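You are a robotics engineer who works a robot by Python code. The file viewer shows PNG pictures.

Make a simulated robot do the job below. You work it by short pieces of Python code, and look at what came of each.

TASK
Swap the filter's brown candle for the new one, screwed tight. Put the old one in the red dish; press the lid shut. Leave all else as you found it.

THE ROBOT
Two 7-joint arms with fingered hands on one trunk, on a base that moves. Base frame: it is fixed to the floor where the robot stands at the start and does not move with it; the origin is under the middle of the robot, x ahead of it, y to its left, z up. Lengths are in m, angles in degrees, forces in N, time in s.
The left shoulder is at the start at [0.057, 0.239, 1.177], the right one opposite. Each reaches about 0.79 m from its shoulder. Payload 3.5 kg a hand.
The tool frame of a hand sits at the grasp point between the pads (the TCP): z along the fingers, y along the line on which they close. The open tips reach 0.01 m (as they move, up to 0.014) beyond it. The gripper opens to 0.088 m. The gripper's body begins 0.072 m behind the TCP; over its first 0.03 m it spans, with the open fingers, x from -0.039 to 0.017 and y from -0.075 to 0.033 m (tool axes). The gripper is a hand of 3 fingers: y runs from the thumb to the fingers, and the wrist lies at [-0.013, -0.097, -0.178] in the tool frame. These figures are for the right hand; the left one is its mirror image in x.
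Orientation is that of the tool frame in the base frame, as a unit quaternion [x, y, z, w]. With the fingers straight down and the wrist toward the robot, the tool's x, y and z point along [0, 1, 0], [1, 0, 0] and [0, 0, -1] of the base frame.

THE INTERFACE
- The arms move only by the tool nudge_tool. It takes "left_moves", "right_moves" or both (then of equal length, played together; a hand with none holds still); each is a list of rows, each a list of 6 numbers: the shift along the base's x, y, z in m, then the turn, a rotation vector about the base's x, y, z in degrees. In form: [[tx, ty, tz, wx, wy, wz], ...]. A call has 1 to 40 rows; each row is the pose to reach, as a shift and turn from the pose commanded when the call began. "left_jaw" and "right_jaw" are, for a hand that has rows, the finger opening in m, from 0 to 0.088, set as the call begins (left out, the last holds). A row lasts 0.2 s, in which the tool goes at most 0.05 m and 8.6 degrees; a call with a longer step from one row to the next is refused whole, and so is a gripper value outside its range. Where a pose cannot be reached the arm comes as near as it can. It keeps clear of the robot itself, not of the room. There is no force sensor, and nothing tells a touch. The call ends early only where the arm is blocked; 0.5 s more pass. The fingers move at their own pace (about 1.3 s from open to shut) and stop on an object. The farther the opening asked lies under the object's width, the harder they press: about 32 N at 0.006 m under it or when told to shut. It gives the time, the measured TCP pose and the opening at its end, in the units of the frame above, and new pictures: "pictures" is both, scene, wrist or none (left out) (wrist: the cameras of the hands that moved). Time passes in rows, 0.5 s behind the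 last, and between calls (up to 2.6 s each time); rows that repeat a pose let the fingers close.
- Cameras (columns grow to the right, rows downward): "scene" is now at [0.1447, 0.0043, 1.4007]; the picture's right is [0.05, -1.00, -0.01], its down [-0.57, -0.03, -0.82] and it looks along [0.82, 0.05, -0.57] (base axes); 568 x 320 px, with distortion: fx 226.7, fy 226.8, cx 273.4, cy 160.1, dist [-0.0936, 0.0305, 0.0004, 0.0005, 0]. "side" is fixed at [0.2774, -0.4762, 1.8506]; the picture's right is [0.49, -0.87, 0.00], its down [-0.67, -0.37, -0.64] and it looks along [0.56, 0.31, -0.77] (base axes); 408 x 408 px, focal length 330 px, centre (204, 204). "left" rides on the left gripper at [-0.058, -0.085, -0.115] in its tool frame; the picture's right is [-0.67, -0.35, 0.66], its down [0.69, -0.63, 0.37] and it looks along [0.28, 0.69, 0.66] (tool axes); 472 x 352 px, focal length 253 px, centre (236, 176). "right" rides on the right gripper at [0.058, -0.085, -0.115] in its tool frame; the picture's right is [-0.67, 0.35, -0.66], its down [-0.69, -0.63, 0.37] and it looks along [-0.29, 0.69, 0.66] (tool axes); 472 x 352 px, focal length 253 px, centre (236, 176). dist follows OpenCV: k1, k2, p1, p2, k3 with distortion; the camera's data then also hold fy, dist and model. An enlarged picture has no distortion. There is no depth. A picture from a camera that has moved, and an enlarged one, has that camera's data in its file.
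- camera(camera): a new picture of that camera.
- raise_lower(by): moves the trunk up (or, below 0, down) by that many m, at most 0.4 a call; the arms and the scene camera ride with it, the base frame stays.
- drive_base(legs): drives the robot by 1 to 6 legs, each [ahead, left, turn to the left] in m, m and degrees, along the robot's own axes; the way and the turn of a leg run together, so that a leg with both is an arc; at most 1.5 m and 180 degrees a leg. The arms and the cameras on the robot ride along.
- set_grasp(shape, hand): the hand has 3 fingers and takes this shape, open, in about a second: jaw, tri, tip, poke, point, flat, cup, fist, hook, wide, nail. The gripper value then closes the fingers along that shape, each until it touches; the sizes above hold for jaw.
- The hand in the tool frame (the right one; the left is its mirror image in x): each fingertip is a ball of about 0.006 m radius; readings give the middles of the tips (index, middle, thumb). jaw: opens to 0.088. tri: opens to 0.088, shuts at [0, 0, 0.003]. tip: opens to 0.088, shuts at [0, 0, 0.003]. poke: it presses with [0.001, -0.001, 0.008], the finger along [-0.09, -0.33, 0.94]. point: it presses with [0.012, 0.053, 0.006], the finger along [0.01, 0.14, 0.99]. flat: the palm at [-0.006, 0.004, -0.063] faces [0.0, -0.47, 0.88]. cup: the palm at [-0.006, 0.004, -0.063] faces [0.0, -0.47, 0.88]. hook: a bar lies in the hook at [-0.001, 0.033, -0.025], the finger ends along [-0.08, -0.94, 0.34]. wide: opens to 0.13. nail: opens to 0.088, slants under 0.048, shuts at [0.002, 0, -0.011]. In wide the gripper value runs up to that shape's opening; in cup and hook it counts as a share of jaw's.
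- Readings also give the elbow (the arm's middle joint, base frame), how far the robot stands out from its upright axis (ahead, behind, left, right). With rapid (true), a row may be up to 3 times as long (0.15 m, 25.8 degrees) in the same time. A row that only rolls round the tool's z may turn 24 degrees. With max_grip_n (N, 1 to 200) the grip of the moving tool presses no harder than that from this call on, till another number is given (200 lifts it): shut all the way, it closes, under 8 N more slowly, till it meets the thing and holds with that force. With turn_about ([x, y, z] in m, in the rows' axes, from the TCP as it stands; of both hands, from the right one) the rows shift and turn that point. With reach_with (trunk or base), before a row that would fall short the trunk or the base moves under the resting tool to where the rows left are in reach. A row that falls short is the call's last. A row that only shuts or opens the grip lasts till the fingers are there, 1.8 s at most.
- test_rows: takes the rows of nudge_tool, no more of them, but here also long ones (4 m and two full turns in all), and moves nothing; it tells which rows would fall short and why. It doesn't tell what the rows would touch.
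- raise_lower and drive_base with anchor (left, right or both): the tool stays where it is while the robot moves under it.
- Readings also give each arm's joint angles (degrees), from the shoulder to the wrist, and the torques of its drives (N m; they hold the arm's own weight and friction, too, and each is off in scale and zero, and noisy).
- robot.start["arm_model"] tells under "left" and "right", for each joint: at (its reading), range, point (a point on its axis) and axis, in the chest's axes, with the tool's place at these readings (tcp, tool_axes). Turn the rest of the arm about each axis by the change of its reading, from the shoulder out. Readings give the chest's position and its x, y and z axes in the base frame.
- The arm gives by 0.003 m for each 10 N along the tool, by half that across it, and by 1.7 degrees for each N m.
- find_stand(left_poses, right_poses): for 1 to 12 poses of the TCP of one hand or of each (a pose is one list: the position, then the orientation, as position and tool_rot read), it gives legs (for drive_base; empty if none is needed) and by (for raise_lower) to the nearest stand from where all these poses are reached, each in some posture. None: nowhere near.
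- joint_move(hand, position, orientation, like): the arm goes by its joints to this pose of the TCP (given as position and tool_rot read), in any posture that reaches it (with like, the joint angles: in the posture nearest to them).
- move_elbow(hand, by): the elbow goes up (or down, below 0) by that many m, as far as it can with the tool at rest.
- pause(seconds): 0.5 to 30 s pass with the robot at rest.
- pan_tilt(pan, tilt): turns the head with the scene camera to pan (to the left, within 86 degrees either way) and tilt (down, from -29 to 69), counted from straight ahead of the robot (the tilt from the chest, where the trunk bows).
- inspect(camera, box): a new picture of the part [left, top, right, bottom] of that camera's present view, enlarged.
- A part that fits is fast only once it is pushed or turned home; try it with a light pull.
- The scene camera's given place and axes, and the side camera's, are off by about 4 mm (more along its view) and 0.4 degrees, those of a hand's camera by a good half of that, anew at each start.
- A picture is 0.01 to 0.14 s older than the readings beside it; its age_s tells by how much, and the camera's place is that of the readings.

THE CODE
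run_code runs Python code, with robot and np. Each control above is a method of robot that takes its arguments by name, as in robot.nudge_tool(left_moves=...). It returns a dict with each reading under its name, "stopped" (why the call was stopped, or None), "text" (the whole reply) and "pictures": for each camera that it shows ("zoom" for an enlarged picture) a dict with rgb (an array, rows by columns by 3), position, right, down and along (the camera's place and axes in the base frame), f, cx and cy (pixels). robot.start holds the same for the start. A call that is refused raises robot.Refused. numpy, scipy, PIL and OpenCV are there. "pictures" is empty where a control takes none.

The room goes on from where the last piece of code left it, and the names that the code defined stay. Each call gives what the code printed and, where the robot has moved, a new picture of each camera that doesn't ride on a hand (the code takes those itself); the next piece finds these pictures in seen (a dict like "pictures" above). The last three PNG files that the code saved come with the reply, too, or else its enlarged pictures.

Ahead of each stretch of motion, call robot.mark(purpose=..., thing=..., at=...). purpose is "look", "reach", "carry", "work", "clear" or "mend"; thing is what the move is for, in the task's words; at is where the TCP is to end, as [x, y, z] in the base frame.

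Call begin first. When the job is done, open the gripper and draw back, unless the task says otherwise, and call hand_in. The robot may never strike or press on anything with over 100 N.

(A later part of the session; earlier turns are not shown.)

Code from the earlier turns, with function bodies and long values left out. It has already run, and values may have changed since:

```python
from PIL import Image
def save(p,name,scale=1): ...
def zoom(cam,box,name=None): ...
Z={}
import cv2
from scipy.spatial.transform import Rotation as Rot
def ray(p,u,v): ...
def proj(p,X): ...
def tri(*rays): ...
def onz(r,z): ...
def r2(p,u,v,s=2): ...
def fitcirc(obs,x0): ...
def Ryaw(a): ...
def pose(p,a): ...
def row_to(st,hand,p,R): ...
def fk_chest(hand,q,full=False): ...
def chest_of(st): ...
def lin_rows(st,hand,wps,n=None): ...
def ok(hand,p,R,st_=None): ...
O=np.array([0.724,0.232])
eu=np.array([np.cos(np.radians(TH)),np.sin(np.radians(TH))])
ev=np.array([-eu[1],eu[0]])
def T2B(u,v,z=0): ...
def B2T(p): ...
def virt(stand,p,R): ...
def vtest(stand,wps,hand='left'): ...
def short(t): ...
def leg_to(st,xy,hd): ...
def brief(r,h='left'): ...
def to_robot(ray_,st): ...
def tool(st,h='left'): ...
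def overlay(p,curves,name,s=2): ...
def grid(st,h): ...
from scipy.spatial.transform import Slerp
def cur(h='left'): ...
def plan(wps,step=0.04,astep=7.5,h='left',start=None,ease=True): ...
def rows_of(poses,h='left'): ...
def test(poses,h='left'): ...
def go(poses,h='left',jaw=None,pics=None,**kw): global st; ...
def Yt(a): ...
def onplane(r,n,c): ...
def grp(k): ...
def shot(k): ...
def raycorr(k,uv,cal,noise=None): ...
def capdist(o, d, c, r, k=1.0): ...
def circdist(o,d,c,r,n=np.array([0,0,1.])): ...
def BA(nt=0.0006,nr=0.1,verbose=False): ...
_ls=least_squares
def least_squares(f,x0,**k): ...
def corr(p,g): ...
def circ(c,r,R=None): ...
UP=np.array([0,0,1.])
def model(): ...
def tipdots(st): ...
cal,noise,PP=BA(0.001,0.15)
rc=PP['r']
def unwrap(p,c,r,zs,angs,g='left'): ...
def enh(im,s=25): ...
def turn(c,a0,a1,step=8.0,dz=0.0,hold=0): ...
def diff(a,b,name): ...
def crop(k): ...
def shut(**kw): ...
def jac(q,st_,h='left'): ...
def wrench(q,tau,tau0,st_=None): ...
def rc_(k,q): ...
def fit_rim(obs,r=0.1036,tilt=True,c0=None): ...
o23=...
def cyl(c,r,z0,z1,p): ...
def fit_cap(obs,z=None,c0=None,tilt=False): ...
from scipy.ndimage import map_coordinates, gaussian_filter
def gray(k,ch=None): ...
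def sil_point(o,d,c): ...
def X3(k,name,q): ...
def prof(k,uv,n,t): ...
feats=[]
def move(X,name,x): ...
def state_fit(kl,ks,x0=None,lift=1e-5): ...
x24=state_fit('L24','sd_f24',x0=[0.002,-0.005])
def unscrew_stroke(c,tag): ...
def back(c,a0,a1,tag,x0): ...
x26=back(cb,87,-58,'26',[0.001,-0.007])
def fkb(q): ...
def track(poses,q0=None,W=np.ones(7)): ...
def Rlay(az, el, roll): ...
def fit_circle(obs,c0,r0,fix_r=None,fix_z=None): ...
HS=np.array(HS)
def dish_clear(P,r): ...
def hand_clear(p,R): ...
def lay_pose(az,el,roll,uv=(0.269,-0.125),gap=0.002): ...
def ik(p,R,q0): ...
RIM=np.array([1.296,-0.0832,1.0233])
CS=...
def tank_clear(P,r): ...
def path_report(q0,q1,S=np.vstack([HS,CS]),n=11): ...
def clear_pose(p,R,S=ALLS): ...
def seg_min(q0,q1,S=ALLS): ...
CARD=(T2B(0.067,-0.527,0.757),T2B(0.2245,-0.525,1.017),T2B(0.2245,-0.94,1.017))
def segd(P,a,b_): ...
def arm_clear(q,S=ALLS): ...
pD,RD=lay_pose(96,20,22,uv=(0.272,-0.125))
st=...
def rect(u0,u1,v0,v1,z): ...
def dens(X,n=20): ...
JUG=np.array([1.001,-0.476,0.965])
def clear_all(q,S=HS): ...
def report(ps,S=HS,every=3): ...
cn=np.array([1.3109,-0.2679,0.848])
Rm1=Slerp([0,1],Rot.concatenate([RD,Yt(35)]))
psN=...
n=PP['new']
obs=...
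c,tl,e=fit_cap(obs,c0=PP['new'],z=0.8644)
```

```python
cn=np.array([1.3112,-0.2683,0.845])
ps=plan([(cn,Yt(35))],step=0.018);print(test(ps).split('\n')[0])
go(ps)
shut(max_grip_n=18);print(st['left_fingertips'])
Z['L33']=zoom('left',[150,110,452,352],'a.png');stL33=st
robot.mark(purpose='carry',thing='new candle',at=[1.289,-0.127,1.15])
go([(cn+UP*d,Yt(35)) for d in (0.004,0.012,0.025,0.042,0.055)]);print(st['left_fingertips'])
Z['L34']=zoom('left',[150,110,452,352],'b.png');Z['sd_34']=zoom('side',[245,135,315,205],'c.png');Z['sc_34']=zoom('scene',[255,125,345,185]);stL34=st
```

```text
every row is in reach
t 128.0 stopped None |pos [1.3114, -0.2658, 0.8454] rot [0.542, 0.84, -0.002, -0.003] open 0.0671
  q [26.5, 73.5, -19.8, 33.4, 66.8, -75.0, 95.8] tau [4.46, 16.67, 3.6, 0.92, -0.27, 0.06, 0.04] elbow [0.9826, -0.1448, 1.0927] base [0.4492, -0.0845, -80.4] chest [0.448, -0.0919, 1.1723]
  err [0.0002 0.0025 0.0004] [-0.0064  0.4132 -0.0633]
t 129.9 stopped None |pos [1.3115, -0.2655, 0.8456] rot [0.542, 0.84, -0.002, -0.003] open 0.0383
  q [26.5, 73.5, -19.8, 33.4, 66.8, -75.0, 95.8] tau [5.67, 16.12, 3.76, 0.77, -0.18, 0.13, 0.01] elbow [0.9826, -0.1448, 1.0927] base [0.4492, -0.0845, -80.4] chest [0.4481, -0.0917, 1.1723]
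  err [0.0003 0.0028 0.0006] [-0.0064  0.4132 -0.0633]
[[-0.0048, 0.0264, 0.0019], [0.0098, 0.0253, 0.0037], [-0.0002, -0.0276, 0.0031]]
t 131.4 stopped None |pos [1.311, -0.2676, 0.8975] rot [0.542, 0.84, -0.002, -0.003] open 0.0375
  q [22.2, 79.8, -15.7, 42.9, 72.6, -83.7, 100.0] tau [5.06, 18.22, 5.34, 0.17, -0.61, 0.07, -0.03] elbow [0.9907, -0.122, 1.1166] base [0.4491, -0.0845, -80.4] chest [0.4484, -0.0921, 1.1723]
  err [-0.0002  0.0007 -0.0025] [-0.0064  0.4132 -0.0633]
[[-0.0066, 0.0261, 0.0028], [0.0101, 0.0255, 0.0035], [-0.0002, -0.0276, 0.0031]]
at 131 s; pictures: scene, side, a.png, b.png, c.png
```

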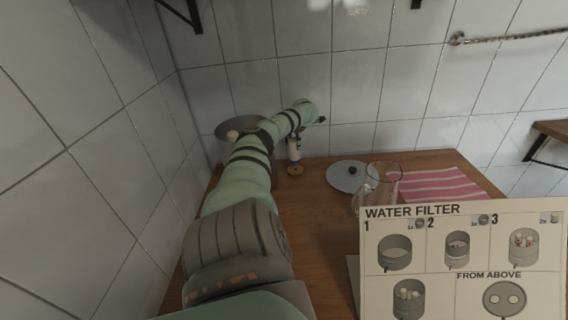

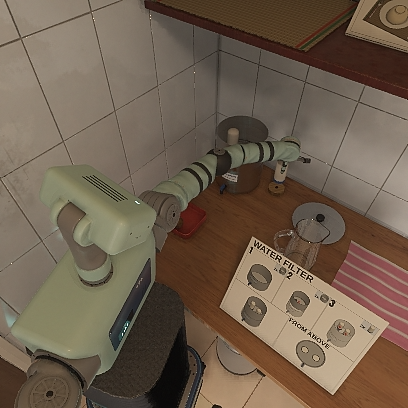

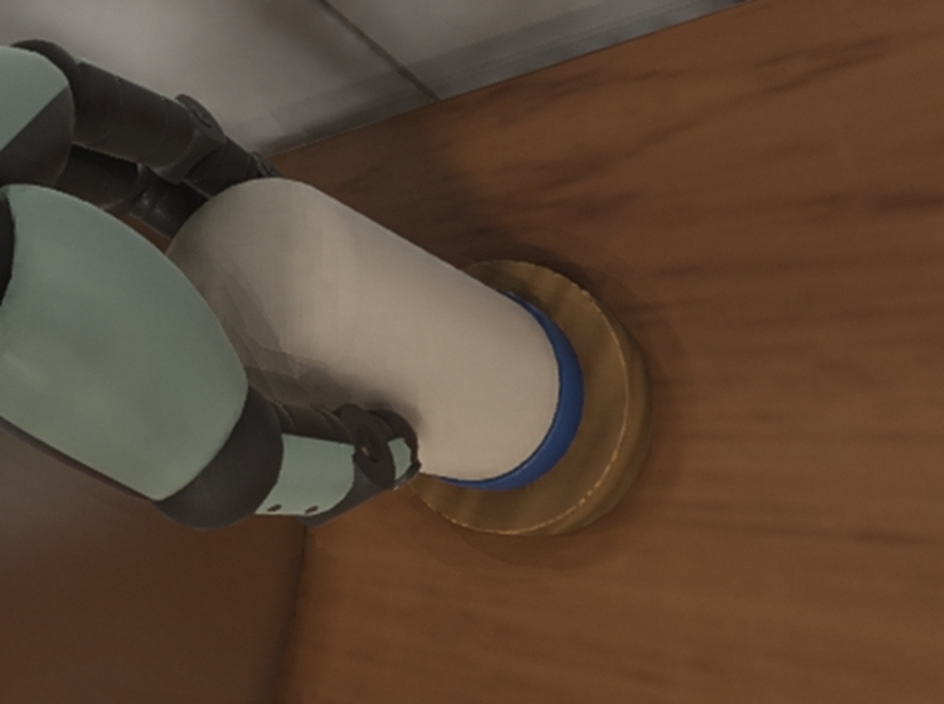

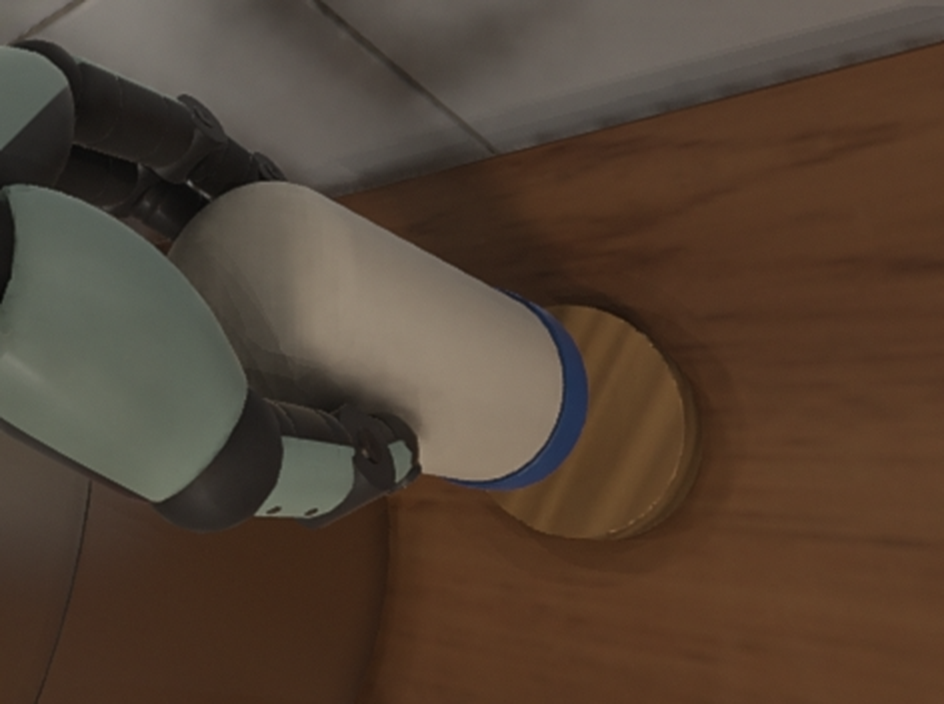

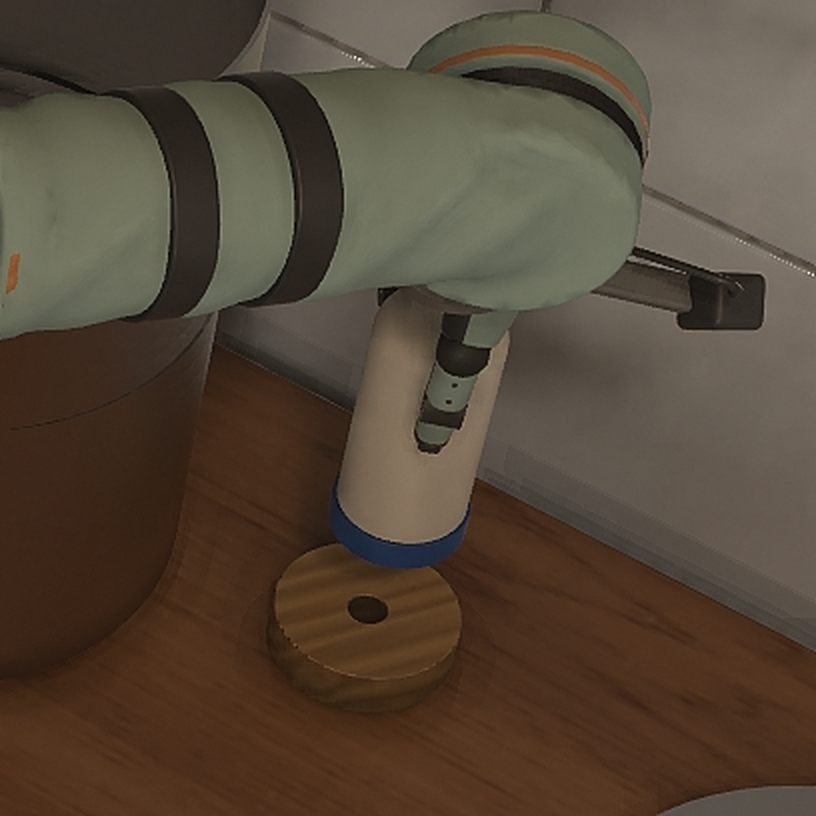

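```python
sk=np.array([1.2885,-0.1262,0.899])
ps=plan([(np.array([1.305,-0.266,1.09]),Yt(35)),(np.array([1.295,-0.22,1.145]),Yt(38)),(np.array([sk[0],sk[1],1.14]),Yt(45))],step=0.035)
report(ps,S=np.vstack([HS,CS]))
go(ps);stL35=st
Z['L35']=zoom('left',[180,130,472,352],'a.png');Z['sd_35']=zoom('side',[220,100,288,168],'b.png')
Z['L35s']=zoom('left',[315,215,415,290])
Image.fromarray(np.clip(255*(Z['L35s']['rgb']/255.)**0.55,0,255).astype('uint8')).resize((944,704),Image.LANCZOS).save('c.png')
```

```text
13 {'tank': 0.027, 'jug': 0.195, 'card': 0.2, 'wall': 0.219, 'back': 0.075, 'low': 0.07}
    [ 23.  81. -15.  43.  73. -86. 100.] [ 0.3278 -0.2999  1.1256] [ 0.5825 -0.429   1.0936]
    [ 24.  89. -11.  48.  81. -97. 101.] [ 0.3299 -0.2894  1.1712] [ 0.5804 -0.4288  1.1886]
    [  35.   94.  -11.   46.   84. -111.  100.] [ 0.3286 -0.2963  1.2086] [ 0.5743 -0.4253  1.2829]
    [ -14.  100.   37.   53.   92. -119.  106.] [ 0.3114 -0.2365  1.2292] [ 0.5532 -0.3604  1.3224]
    [ -20.   90.   57.   59.   84. -130.  108.] [ 0.3061 -0.2049  1.1925] [ 0.5432 -0.3079  1.3178]
    [ -20.   90.   57.   59.   84. -130.  108.] [ 0.3061 -0.2049  1.1925] [ 0.5432 -0.3079  1.3178]
every row is in reach
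t 134.6 stopped None |pos [1.2892, -0.1244, 1.1406] rot [0.467, 0.884, -0.003, -0.003] open 0.0373
  q [14.3, 130.8, -58.5, 60.5, 135.5, -74.2, 90.5] tau [1.45, 16.56, 3.43, -4.36, -0.45, 0.06, 0.02] elbow [0.9362, -0.0636, 1.3498] base [0.4492, -0.0845, -80.4] chest [0.4484, -0.0912, 1.1733]
  err [0.0007 0.0018 0.0006] [-0.1438  0.4645 -0.0932]
at 135 s; pictures: scene, side, a.png, b.png, c.png
```

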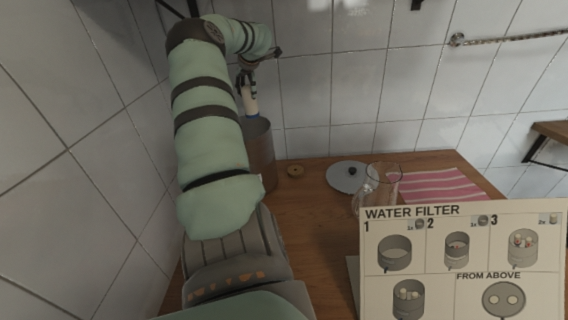

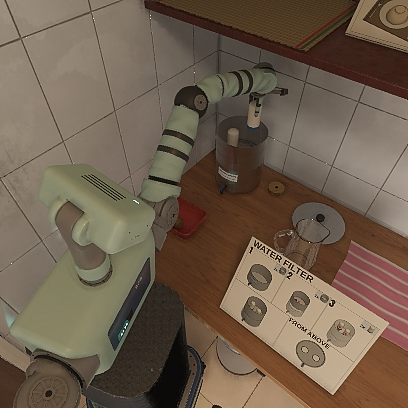

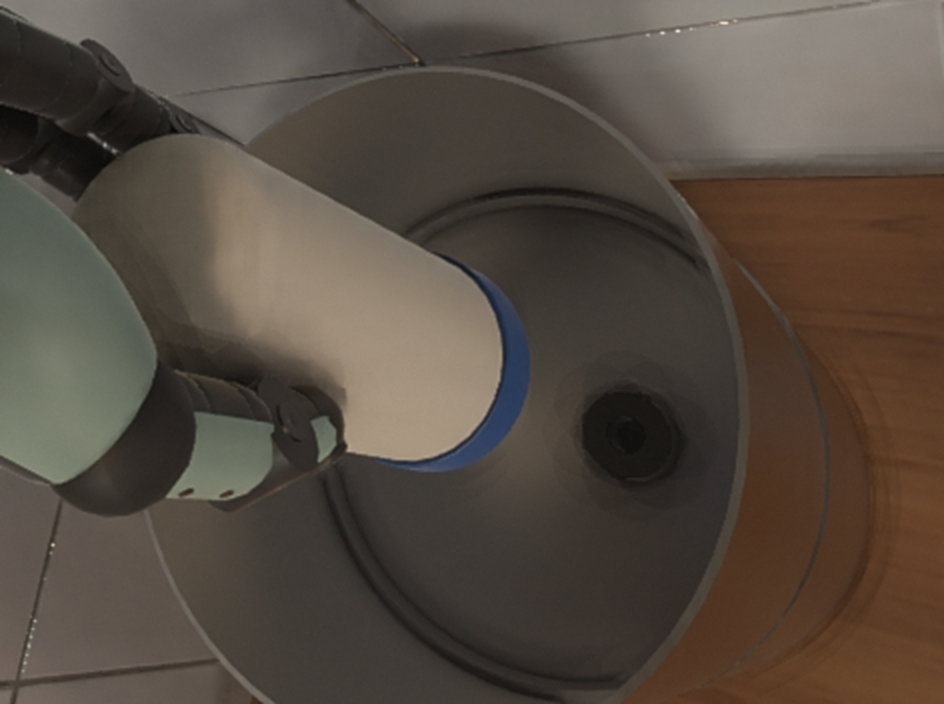

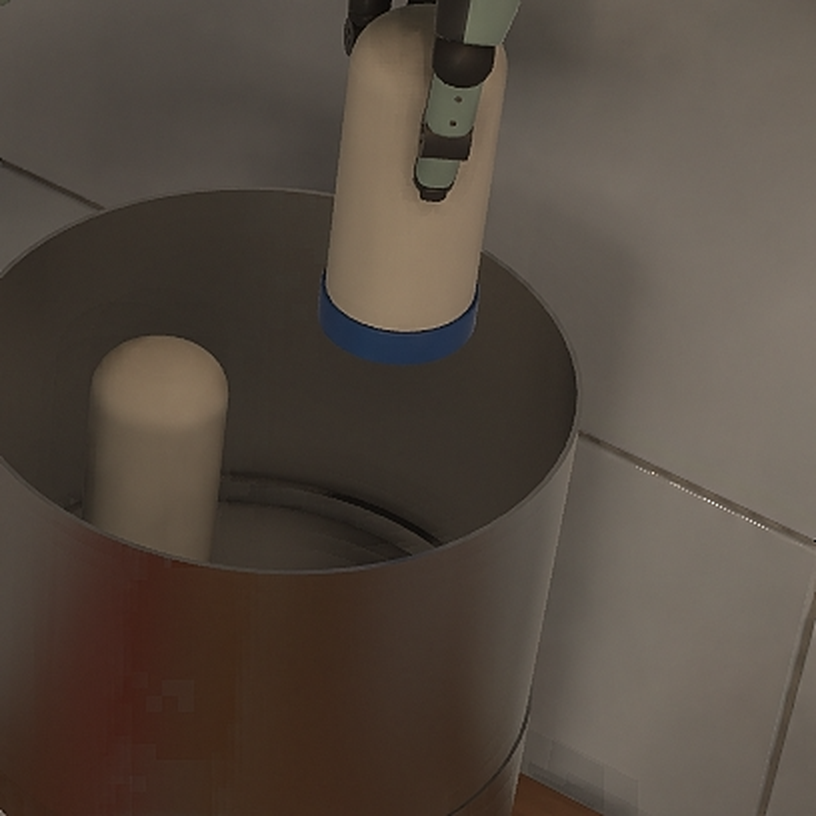

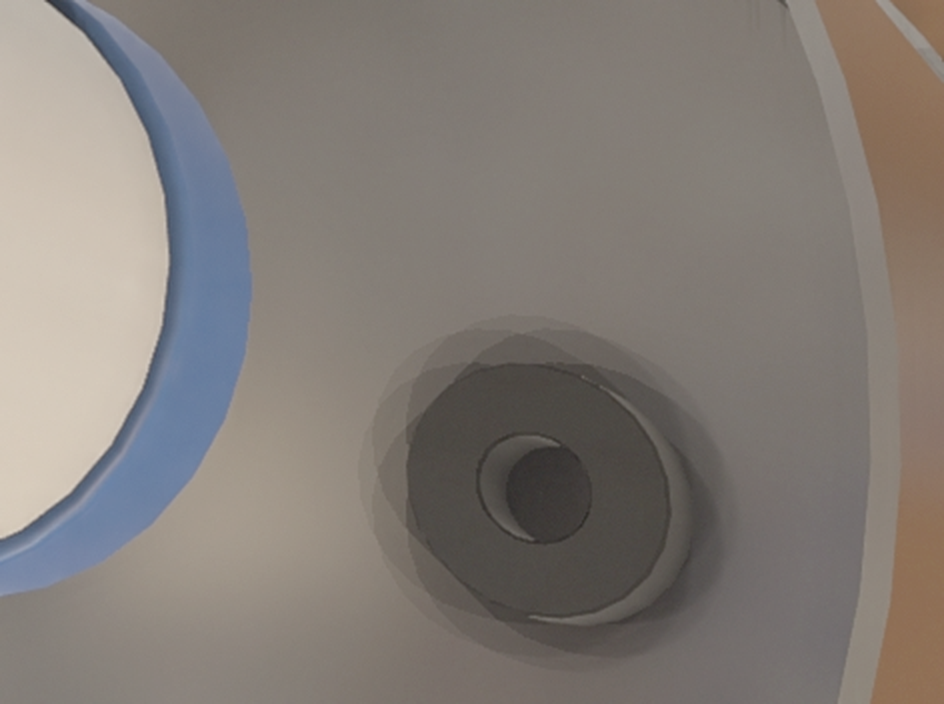

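```python
def snap(k,curve,rng_=3.0,pol=0,mask=None,minmag=0.03):
    # curve: 3D polyline; returns subpixel edge points (2x coords) along its image normals
    cam=corr(Z[k],grp(k));uv=proj(cam,curve);tg=np.gradient(uv,axis=0);tg/=np.linalg.norm(tg,axis=1)[:,None];nn=np.stack([tg[:,1],-tg[:,0]],1)
    H,W=Z[k]['rgb'].shape[:2];out=[];t=np.arange(-rng_,rng_+.01,.2);g=gaussian_filter(gray(k),(0.7,0.7,0))
    for a,n_,t_ in zip(uv,nn,tg):
        if not(4<a[0]<W-5 and 4<a[1]<H-5): continue
        if mask is not None and not mask(a[0]*2,a[1]*2): continue
        pts=a[None,None]+t[:,None,None]*n_+np.arange(-1,2)[None,:,None]*t_
        v=np.stack([map_coordinates(g[...,c],[pts[...,1],pts[...,0]],order=1,mode='nearest').mean(1) for c in range(3)],1)
        d=np.gradient(v,axis=0)*5;m=np.linalg.norm(d,axis=1) if pol==0 else pol*d.sum(1)
        i=int(np.argmax(m))
        if 0<i<len(t)-1 and m[i]>minmag: out.append(tuple((a+n_*t[i]+.5)*2-.5))
    return out
def show_pts(k,pts,name):
    im=cv2.resize(np.clip(255*(Z[k]['rgb']/255.)**0.7,0,255).astype('uint8'),None,fx=2,fy=2,interpolation=cv2.INTER_CUBIC)
    for q in pts: cv2.circle(im,(int(round(q[0])),int(round(q[1]))),1,(255,255,0),-1)
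    Image.fromarray(im).save(name)
p_,R_=tool(st)
Z['sc_35']=zoom('scene',[225,75,290,135],'c.png')
oc={'L35':[(529,368),(520,410),(495,445),(460,467),(435,471),(520,325),(497,289)],'sd_35':[(321,322),(335,344),(365,359),(400,363),(440,358),(468,342)]}
x,e=fit_circle(oc,p_-0.072*UP,0.026,fix_r=0.026);print('collar bottom',x,R_.inv().apply(x[:3]-p_),e);foot35=x[:3]
oe={'L35':[(502,362),(494,402),(470,437),(435,458),(400,461),(493,312),(470,278)],'sd_35':[(329,298),(345,317),(375,329),(405,332),(440,326),(466,311)]}
x,e=fit_circle(oe,p_-0.062*UP,0.024,fix_r=0.024);print('ceramic bottom',x,R_.inv().apply(x[:3]-p_),e)
os_={'L35':[(82,193),(115,156),(160,135),(205,135),(245,153),(320,193),(400,235),(355,453)],'sd_35':[(349,70),(342,130),(333,220),(328,275),(507,70),(497,150),(485,230),(479,270),(362,35),(385,13)]}
c,tl,e=fit_cap(os_,c0=p_+0.019*UP,tilt=True);print('equator',c,R_.inv().apply(c-p_),tl,e)
so={'L35s':[(407,470),(425,408),(470,372),(525,363),(590,383),(645,432),(669,500),(655,565),(610,607),(555,617),(490,597),(435,548)]}
ho={'L35s':[(477,482),(492,447),(528,433),(566,446),(592,492),(580,528),(545,543),(502,527)]}
for z_ in (0.897,0.900): print(fit_circle(so,sk,0.016,fix_z=z_)[0],fit_circle(ho,sk,0.007,fix_z=z_)[0])
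w_,_,e=fit_cap({'sd_35':[(91,392),(108,354),(160,335),(210,353),(228,398),(88,450),(85,510),(222,460),(213,545)]},c0=PP['white'],z=0.990);print('white',w_,e)
print(test([(np.array([sk[0],sk[1],1.05]),Yt(65)),(np.array([sk[0],sk[1],0.98]),Yt(85))]+[(np.array([sk[0],sk[1],0.975]),Yt(a)) for a in range(75,-66,-10)]).split('\n')[0])
```

```text
collar bottom [ 1.2884 -0.1269  1.0665  0.026 ] [-0.0018 -0.0015  0.0741] [ 1.5  1.3  0.5 -0.  -0.8  0.8  0.3  0.2  1.6  0.8 -1.  -1.6 -2.1  0.3]
ceramic bottom [ 1.2878 -0.1271  1.0775  0.0241] [-0.0016 -0.0022  0.0631] [ 1.5  1.6  1.2  0.5 -0.6  1.7  1.9  1.8  1.9  0.3 -1.2 -2.7 -3.4  1. ]
equator [ 1.2901 -0.1241  1.1552] [-0.0002  0.0008 -0.0146] [-1.5211  1.211 ] [-0.6  0.3  0.3 -0.2 -0.7  0.3  2.   1.2  0.   0.5  0.3 -0.2  0.1  0.4
 -0.3 -0.6 -0.4  0.5 -0.1 -0.3  0.2]
[ 1.29   -0.1276  0.897   0.0158] [ 1.29   -0.1276  0.897   0.0069]
[ 1.2897 -0.1284  0.9     0.0156] [ 1.2896 -0.1284  0.9     0.0068]
white [ 1.3044 -0.0389  0.9898] [ 0.1  0.5 -0.5  0.1 -0.8 -0.7 -1.6 -0.5 -0.6 -0.2 -0.  -0. ]
every row is in reach
at 135 s; pictures: scene, side, c.png
```

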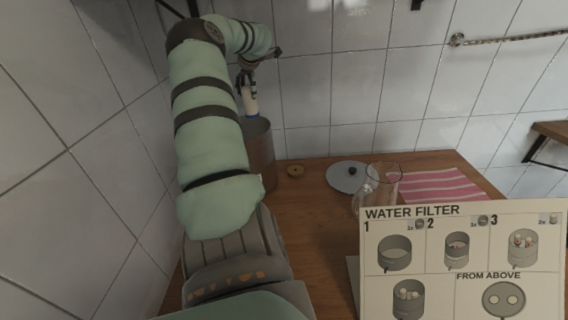

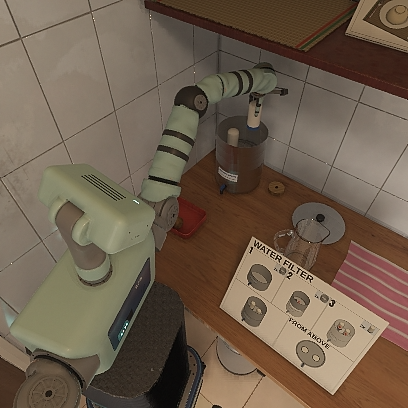

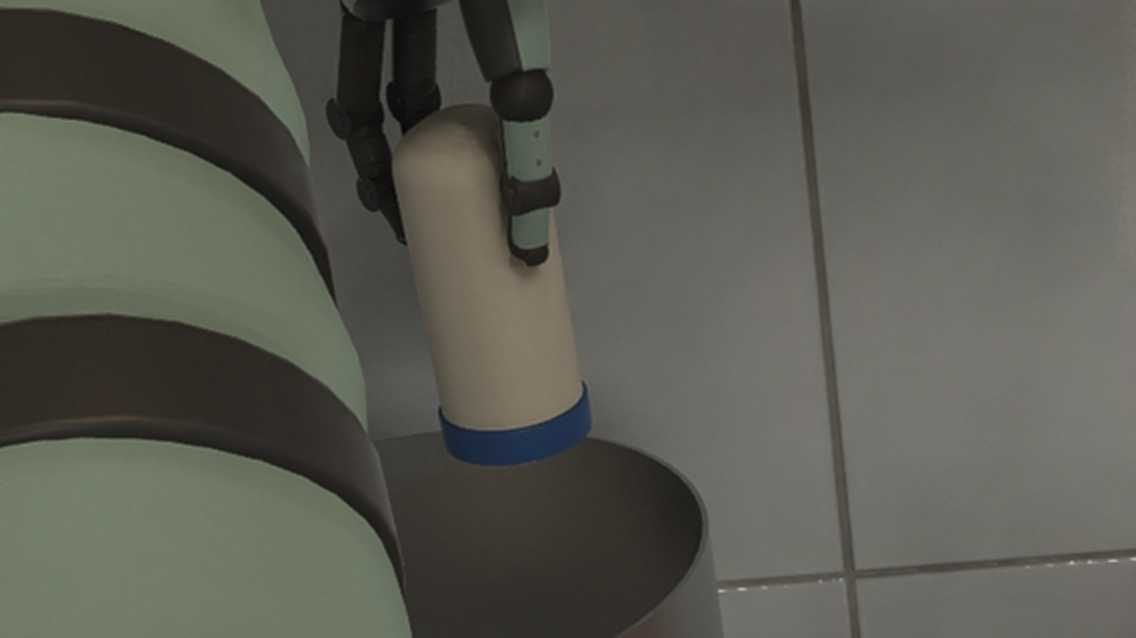

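```python
def snap_pts(k,qs,nfun,rng_=2.0):
    g=gaussian_filter(gray(k),(0.7,0.7,0));t=np.arange(-rng_,rng_+.01,.1);out=[]
    for q in qs:
        a=(np.array(q,float)+.5)/2-.5;n_=nfun(q);tg=np.array([-n_[1],n_[0]])
        pts=a[None,None]+t[:,None,None]*n_+np.arange(-1,2)[None,:,None]*tg
        v=np.stack([map_coordinates(Z[k]['rgb'][...,c].astype(float),[pts[...,1],pts[...,0]],order=3,mode='nearest').mean(1) for c in range(3)],1)
        m=gaussian_filter(np.linalg.norm(np.gradient(v,axis=0),axis=1),4);i=int(np.argmax(m))
        if 0<i<len(t)-1: out.append(tuple((a+n_*t[i]+.5)*2-.5))
    return out
GEO=dict(L=0.0895,hc=0.0105,rc=0.026,r=0.024)
def cand_res(kind,o,d,foot,R,G):
    o2,d2=R.inv().apply(o-foot),R.inv().apply(d)
    if kind=='cb': return circdist(o2,d2,np.zeros(3),G['rc'])
    if kind=='eb': return circdist(o2,d2,np.array([0,0,G['hc']]),G['r'])
    return capdist(o2,d2,np.array([0,0,G['L']]),G['r'],PP['k'])
def fit_candle(obs,foot0,free=False,resnap=True,G0=None,camsd=0.0007):
    G0=dict(G0 or GEO);keys=sorted(set(k for k,_ in obs))
    def un(x):
        G=dict(L=x[5],hc=x[6],rc=x[7],r=x[8]);return x[:3],Rot.from_rotvec([x[3],x[4],0]),G,{k:x[9+3*i:12+3*i] for i,k in enumerate(keys)}
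    def res(x):
        foot,R,G,off=un(x);out=[]
        for (k,kind),rs in rays.items():
            out+=[cand_res(kind,o+off[k],d,foot,R,G)/0.0003 for o,d in rs]
        out+=[(G[a]-G0[a])/(0.002 if free else 1e-4) for a in G0]
        for k in keys: out+=list(off[k]/(1e-4 if grp(k)=='side' else camsd))
        return out
    x=np.r_[foot0,0,0,[G0[a] for a in ('L','hc','rc','r')],np.zeros(3*len(keys))]
    for it in range(2 if resnap else 1):
        if it:
            foot,R,G,off=un(x);new={}
            for (k,kind),qs in obs.items():
                def nf(q):
                    f=lambda q_:cand_res(kind,*rc_(k,q_),foot-off[k],R,G)
                    g_=np.array([f((q[0]+1,q[1]))-f((q[0]-1,q[1])),f((q[0],q[1]+1))-f((q[0],q[1]-1))]);return g_/np.linalg.norm(g_)
                new[(k,kind)]=snap_pts(k,qs,nf)
            obs=new
        rays={a:[rc_(a[0],q) for q in qs] for a,qs in obs.items()}
        s=_ls(res,x,x_scale='jac',loss='soft_l1');x=s.x
    foot,R,G,off=un(x);print('rms %.2f'%np.std(s.fun),'foot',foot,'tilt',np.degrees(x[3:5]),{a:round(float(v),4) for a,v in G.items()},off)
    return foot,R,G,off
o35={('L35','cb'):oc['L35'],('sd_35','cb'):oc['sd_35'],('sc_35','cb'):[(446,446),(465,460),(495,465),(530,461),(565,449),(588,431)],
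('L35','eb'):oe['L35'],('sd_35','eb'):oe['sd_35'],('sc_35','eb'):[(452,424),(475,431),(505,431),(540,423),(570,410)],
('L35','s'):os_['L35'],('sd_35','s'):os_['sd_35'],('sc_35','s'):[(394,170),(404,139),(430,116),(468,104),(412,260),(425,330),(438,395),(561,250),(571,315),(580,372)]}
foot,Rc35,G35,off=fit_candle(o35,foot35,free=True)
pt=p_+off['L35'];print('in tool: foot',R_.inv().apply(foot-pt),'axis',R_.inv().apply(Rc35.apply(UP)))
Z['sd_f35']=zoom('side',[195,95,305,205],'a.png')
# tank pose from the side camera alone, against the reference picture
def side_tank(ks,x0,names=('white','rim'),skip=lambda q:False):
    cam=corr(Z[ks],'side');x=np.zeros(15);x[:3]=x0
    for rng_ in (6,2.5):
        obs=[]
        for g,name,X,n,P0 in feats:
            if g!='side' or name not in names: continue
            uv=proj(cam,move(X,name,x))[0]
            if skip(uv*2): continue
            t=np.arange(-4-rng_,4+rng_+.01,.25);P=prof(ks,uv,n,t)
            cc=np.array([np.sum(P[i:i+33]*P0)/(np.linalg.norm(P[i:i+33])*np.linalg.norm(P0)+1e-9) for i in range(len(t)-32)]);i=int(np.argmax(cc))
            if cc[i]>0.85 and 0<i<len(cc)-1: obs.append((name,X,n,uv+n*(t[i]+4+.25*0.5*(cc[i-1]-cc[i+1])/(cc[i-1]-2*cc[i]+cc[i+1]))))
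        f=lambda y:[(proj(cam,move(X,name,np.r_[y,np.zeros(12)]))[0]-uv)@n/0.3 for name,X,n,uv in obs]
        s=_ls(f,x[:3],x_scale='jac',loss='soft_l1');x[:3]=s.x
    print(ks,len(obs),'tank',np.round(x[:2]*1e3,1),'yaw %.2f'%np.degrees(x[2]),'rms %.2f'%np.std(s.fun),'socket',move(PP['brown'],'brown',x)[:2],'rim',PP['rim'][:2]+x[:2]);return x
xs=side_tank('sd_f26',[0,-0.006,0]);xs=side_tank('sd_f35',[-0.001,-0.004,0])
```

```text
rms 0.74 foot [ 1.2874 -0.126   1.0665] tilt [-0.6811 -0.3037] {'L': 0.0908, 'hc': 0.0118, 'rc': 0.0253, 'r': 0.0238} {'L35': array([-0.0007,  0.0031, -0.0008]), 'sc_35': array([-0.0006,  0.0004,  0.0001]), 'sd_35': array([ 0., -0.,  0.])}
in tool: foot [-0.0034 -0.003   0.0733] axis [ 0.0153 -0.0058 -0.9999]
sd_f26 16 tank [-0.1 -6.5] yaw -1.16 rms 0.91 socket [ 1.291  -0.1281] rim [ 1.2977 -0.0853]
sd_f35 15 tank [-2.  -3.8] yaw -2.03 rms 1.40 socket [ 1.2884 -0.1252] rim [ 1.2957 -0.0826]
at 135 s; pictures: a.png
```

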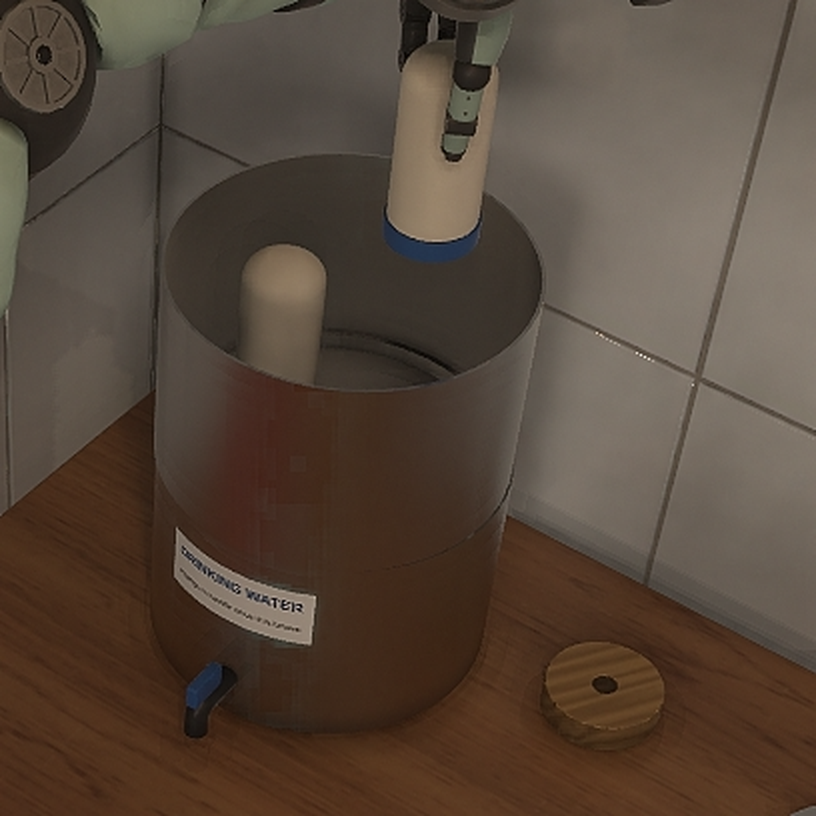

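```python
ch=np.array([1.2895,-0.1240,0.987])
robot.mark(purpose='carry',thing='new candle into the socket',at=[1.2895,-0.124,0.978])
ps=plan([(ch+0.06*UP,Yt(78)),(ch,Yt(85))],step=0.022)
print(test(ps).split('\n')[0]);go(ps);stL36=st
Z['L36']=zoom('left',[150,110,452,352],'a.png');Z['sd_f36']=zoom('side',[195,95,305,205]);Z['sd_36']=zoom('side',[215,105,283,173],'b.png');Z['sc_36']=zoom('scene',[215,100,280,160],'c.png')
free85=np.array(st['left_joint torques'])
```

```text
every row is in reach
t 137.0 stopped None |pos [1.2897, -0.124, 0.985] rot [0.135, 0.991, 0.0, -0.002] open 0.0373
  q [13.9, 96.7, -27.3, 40.2, 112.3, -114.0, 144.9] tau [2.9, 18.74, 4.27, -1.33, -0.67, -0.15, 0.0] elbow [0.9949, -0.0896, 1.1968] base [0.4492, -0.0845, -80.4] chest [0.4487, -0.091, 1.1734]
  err [ 0.0002  0.     -0.002 ] [0.0311 0.227  0.0851]
at 137 s; pictures: scene, side, a.png, b.png, c.png
```

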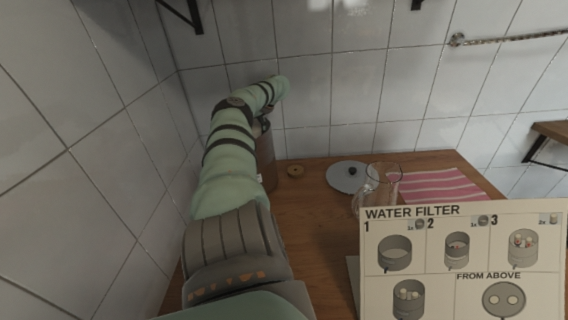

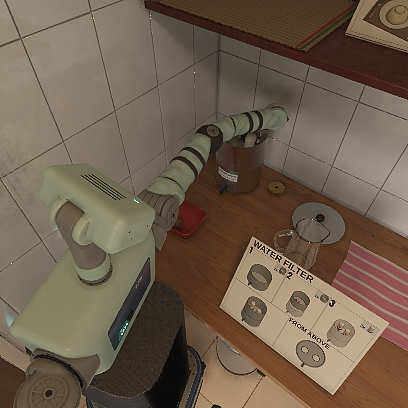

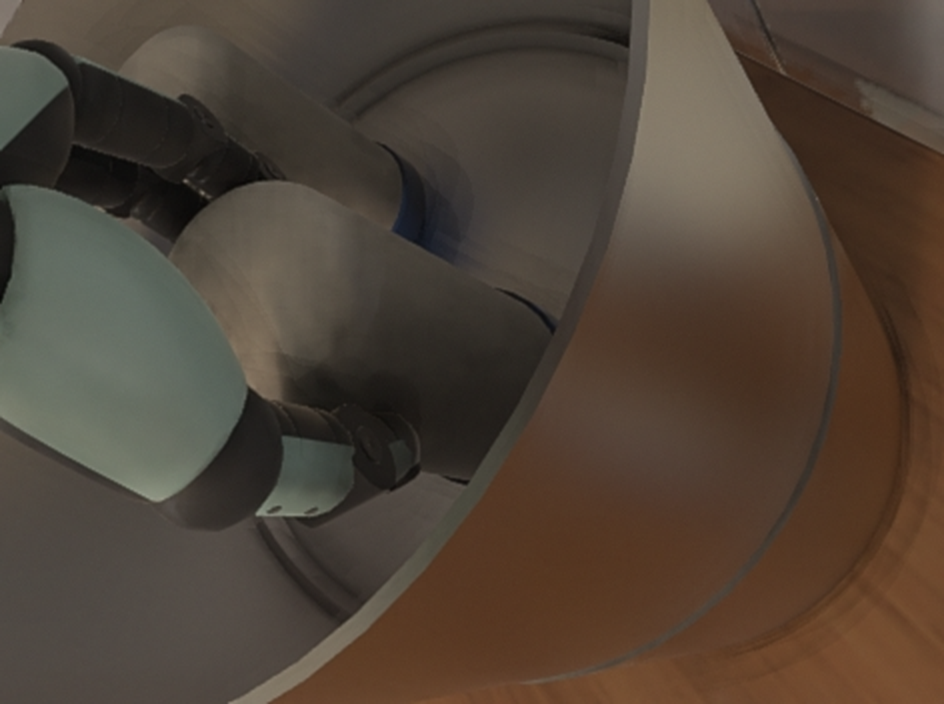

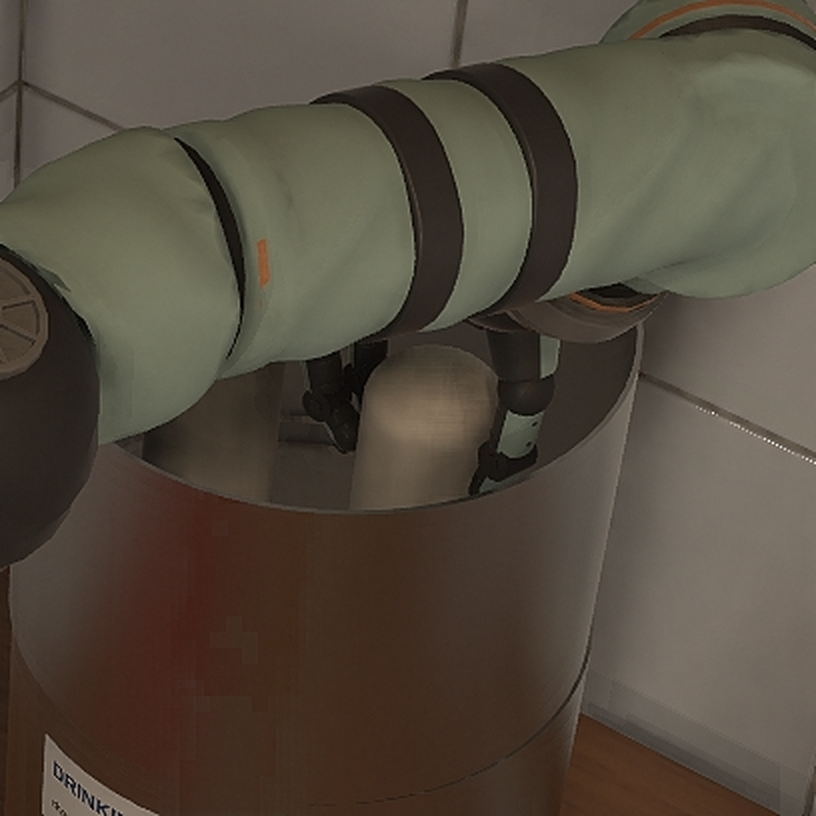

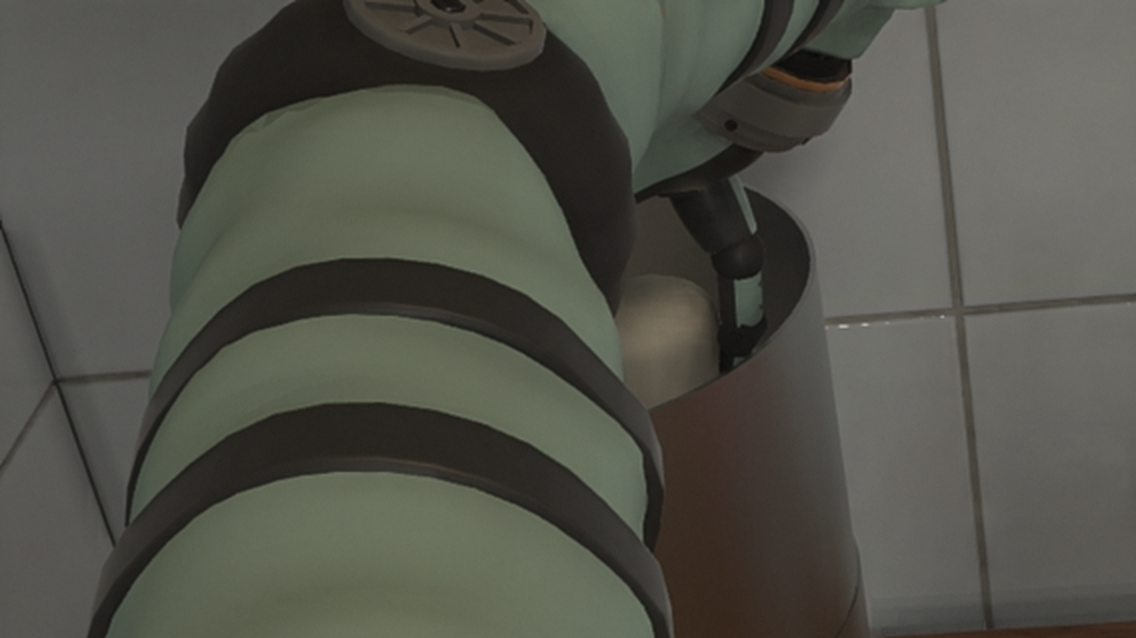

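```python
GEO=dict(L=0.0908,hc=0.0118,rc=0.0253,r=0.0238)
def curve_pts(k,fun,seeds,rng_=4):
    # move each seed onto the model curve fun(q)=0, then snap to the picture's edge
    qs=[];ns={}
    for q in seeds:
        q=np.array(q,float)
        for it in range(4):
            g_=np.array([fun(q+[1,0])-fun(q-[1,0]),fun(q+[0,1])-fun(q-[0,1])])/2;q=q-fun(q)*g_/(g_@g_)
        qs.append(tuple(q));ns[tuple(q)]=g_/np.linalg.norm(g_)
    return snap_pts(k,qs,lambda q:ns[q],rng_)
I3=Rot.identity()
def rel_fit(k,xt,foot0,seeds,show=None):
    rimc=np.r_[PP['rim'][:2]+xt[:2],1.0221];wf=move(PP['white'],'white',xt)-UP*GEO['L'];sk_=move(PP['brown']*[1,1,0],'white',xt)
    def funs(x):
        off=x[:3];Rn=Rot.from_rotvec([x[6],x[7],0]);Rz=Rot.from_rotvec([0,0,x[8]])
        def R_(q):
            o,d=rc_(k,q);return rimc+Rz.apply(o+off-rimc),Rz.apply(d)
        return {'rim':lambda q:circdist(*R_(q),rimc,0.1036),'ws':lambda q:cand_res('s',*R_(q),wf,I3,GEO),'we':lambda q:cand_res('eb',*R_(q),wf,I3,GEO),
                's':lambda q:cand_res('s',*R_(q),x[3:6],Rn,GEO),'ct':lambda q:circdist(*R_(q),x[3:6]+UP*GEO['hc'],GEO['rc'])}
    x=np.r_[0,0,0,foot0,0,0,0];pts=dict(seeds)
    for it in range(3):
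        if it: pts={n:curve_pts(k,funs(x)[n],seeds[n],3 if it==1 else 2) for n in seeds}
        def res(x):
            F=funs(x);return np.r_[[F[n](np.array(q))/0.0003 for n,qs in pts.items() for q in qs],x[:3]/0.003,x[8]/0.008,(x[5]-foot0[2])/0.001,(x[6:8]-tilt0)/0.004]
        s=_ls(res,x,x_scale='jac',loss='soft_l1');x=s.x
    print(k,'off',np.round(x[:3]*1e3,1),'foot-socket mm',np.round((x[3:5]-sk_[:2])*1e3,1),'z %.4f'%x[5],'tilt',np.round(np.degrees(x[6:9]),2),'rms %.2f'%np.std(s.fun))
    if show: show_pts(k,[q for v in pts.values() for q in v],show)
    return x
sd23={'rim':o23['L23'],'ws':[(104,44),(130,12),(215,13),(260,43),(310,78),(360,115)],'we':[(385,135),(398,160),(398,190),(390,212)],'s':[(225,198),(255,183),(285,180),(330,191),(400,231),(450,262),(490,287)],'ct':[(515,296),(535,305)]}
tilt0=np.zeros(2)
rel_fit('L23',x24,np.array([1.2917,-0.126,0.9025]),sd23,'a.png')
sdE7={'rim':[(652,10),(642,100),(615,215),(570,320),(510,425),(425,540),(335,632),(250,695)],'ws':[(112,52),(140,20),(178,9),(220,22),(270,53),(320,88),(365,122)],'we':[(388,143),(402,170),(401,200),(394,220)],'s':[(225,207),(260,190),(295,187),(335,199),(400,236),(450,264),(490,288),(440,480)],'ct':[(520,301),(540,312)]}
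rel_fit('Le7',x26,np.array([1.2913,-0.128,0.904]),sdE7)
p36,R36=tool(stL36);ax=R36.apply(R_.inv().apply(Rc35.apply(UP)));tilt0=np.array([-ax[1],ax[0]]);print('tilt prior',np.degrees(tilt0))
f36=p36+R36.apply([-0.0034,-0.003,0.0733])
sd36={'rim':[(650,10),(642,100),(620,215),(578,320),(520,425),(440,535),(350,622),(255,695)],'ws':[(125,66),(150,37),(188,25),(230,40),(280,72),(320,99),(365,131)],'we':[(388,152),(401,178),(400,205),(394,225)],'s':[(180,235),(220,195),(255,181),(290,181),(330,196),(400,235),(450,262),(485,281),(435,475)],'ct':[(520,296),(540,310),(552,324),(458,482)]}
x36=rel_fit('L36',xs,f36,sd36,'b.png');print('predicted from grip',f36+x36[:3]-move(PP['brown'],'white',xs))
c,_,e=fit_cap({'sd_36':[(364,400),(378,365),(410,347),(445,346),(478,360),(358,450),(352,500)],'sc_36':[(640,276),(670,276),(700,288),(716,315)]},c0=[1.289,-0.125,1.002],z=1.002);print('top from side',c,e)
```

```text
L23 off [-1.4  3.7  0.5] foot-socket mm [-1.1  1.2] z 0.9026 tilt [-0.04  0.1  -0.39] rms 0.55
Le7 off [-2.2  1.3  0.2] foot-socket mm [-1.2  0.9] z 0.9040 tilt [-0.02  0.01 -0.28] rms 0.50
tilt prior [ 0.1158 -0.7068]
L36 off [-1.5  2.1 -1. ] foot-socket mm [-1.4  1. ] z 0.9124 tilt [ 0.04 -0.66 -1.7 ] rms 0.92
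predicted from grip [ 0.002  -0.0005 -0.0792]
top from side [ 1.2895 -0.1253  1.0031] [-0.4  1.6  0.7 -0.6 -1.5 -0.6 -0.8 -0.   0.2  1.3 -0.5  1.1 -0.  -0. ]
at 137 s; pictures: a.png, b.png
```

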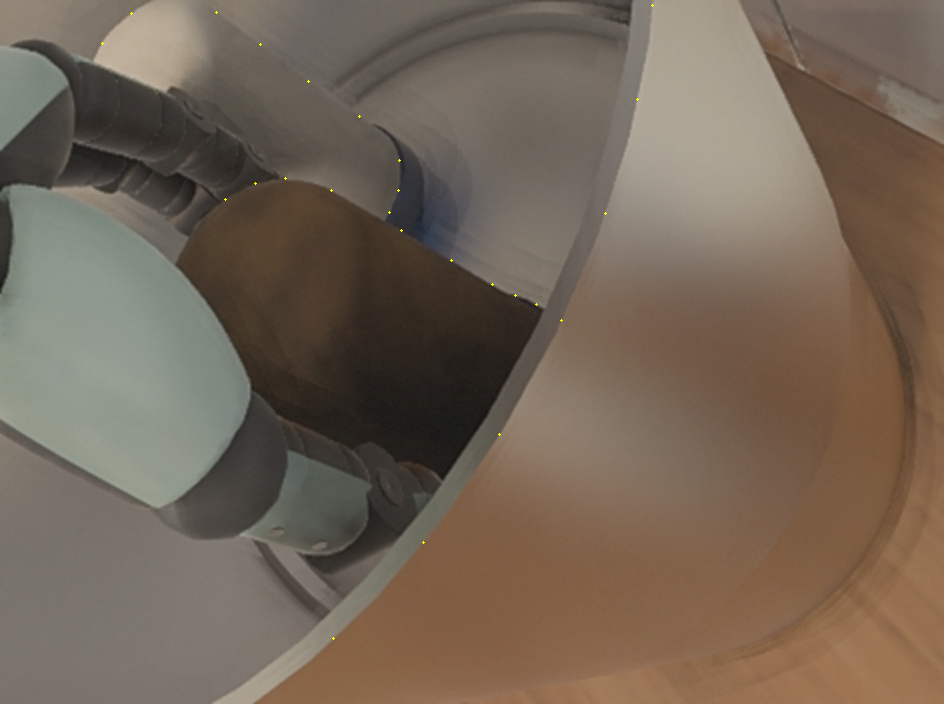

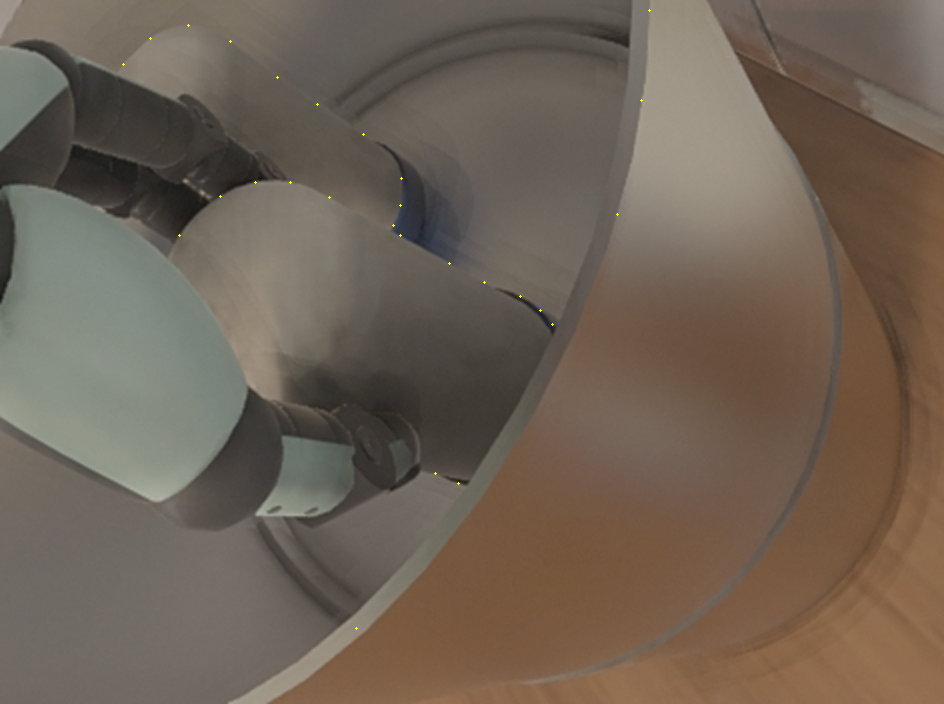

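```python
ch2=ch+np.array([-0.0007,0,0])
go([(ch2-UP*d,Yt(85)) for d in (0.001,0.003,0.005,0.007,0.009)]);stL37=st
print('wrench',np.round(wrench(st['left_joint angles'],st['left_joint torques'],free85),2))
Z['L37']=zoom('left',[150,110,452,352],'a.png');Z['sd_37']=zoom('side',[215,105,283,173],'b.png');Z['sd_f37']=zoom('side',[195,95,305,205]);diff('sd_36','sd_37','c.png')
```

```text
t 138.3 stopped None |pos [1.2893, -0.1247, 0.9767] rot [0.135, 0.991, 0.0, -0.002] open 0.0374
  q [13.0, 96.3, -27.5, 40.9, 112.3, -112.9, 145.3] tau [3.19, 18.74, 4.72, -1.44, -0.52, -0.07, 0.01] elbow [0.9909, -0.0851, 1.1916] base [0.4492, -0.0845, -80.4] chest [0.4489, -0.0907, 1.1733]
  err [ 0.0005 -0.0007 -0.0013] [0.0311 0.227  0.0851]
wrench [ 0.02 -0.46  0.58 -0.1   0.1   0.06]
at 138 s; pictures: scene, side, a.png, b.png, c.png
```

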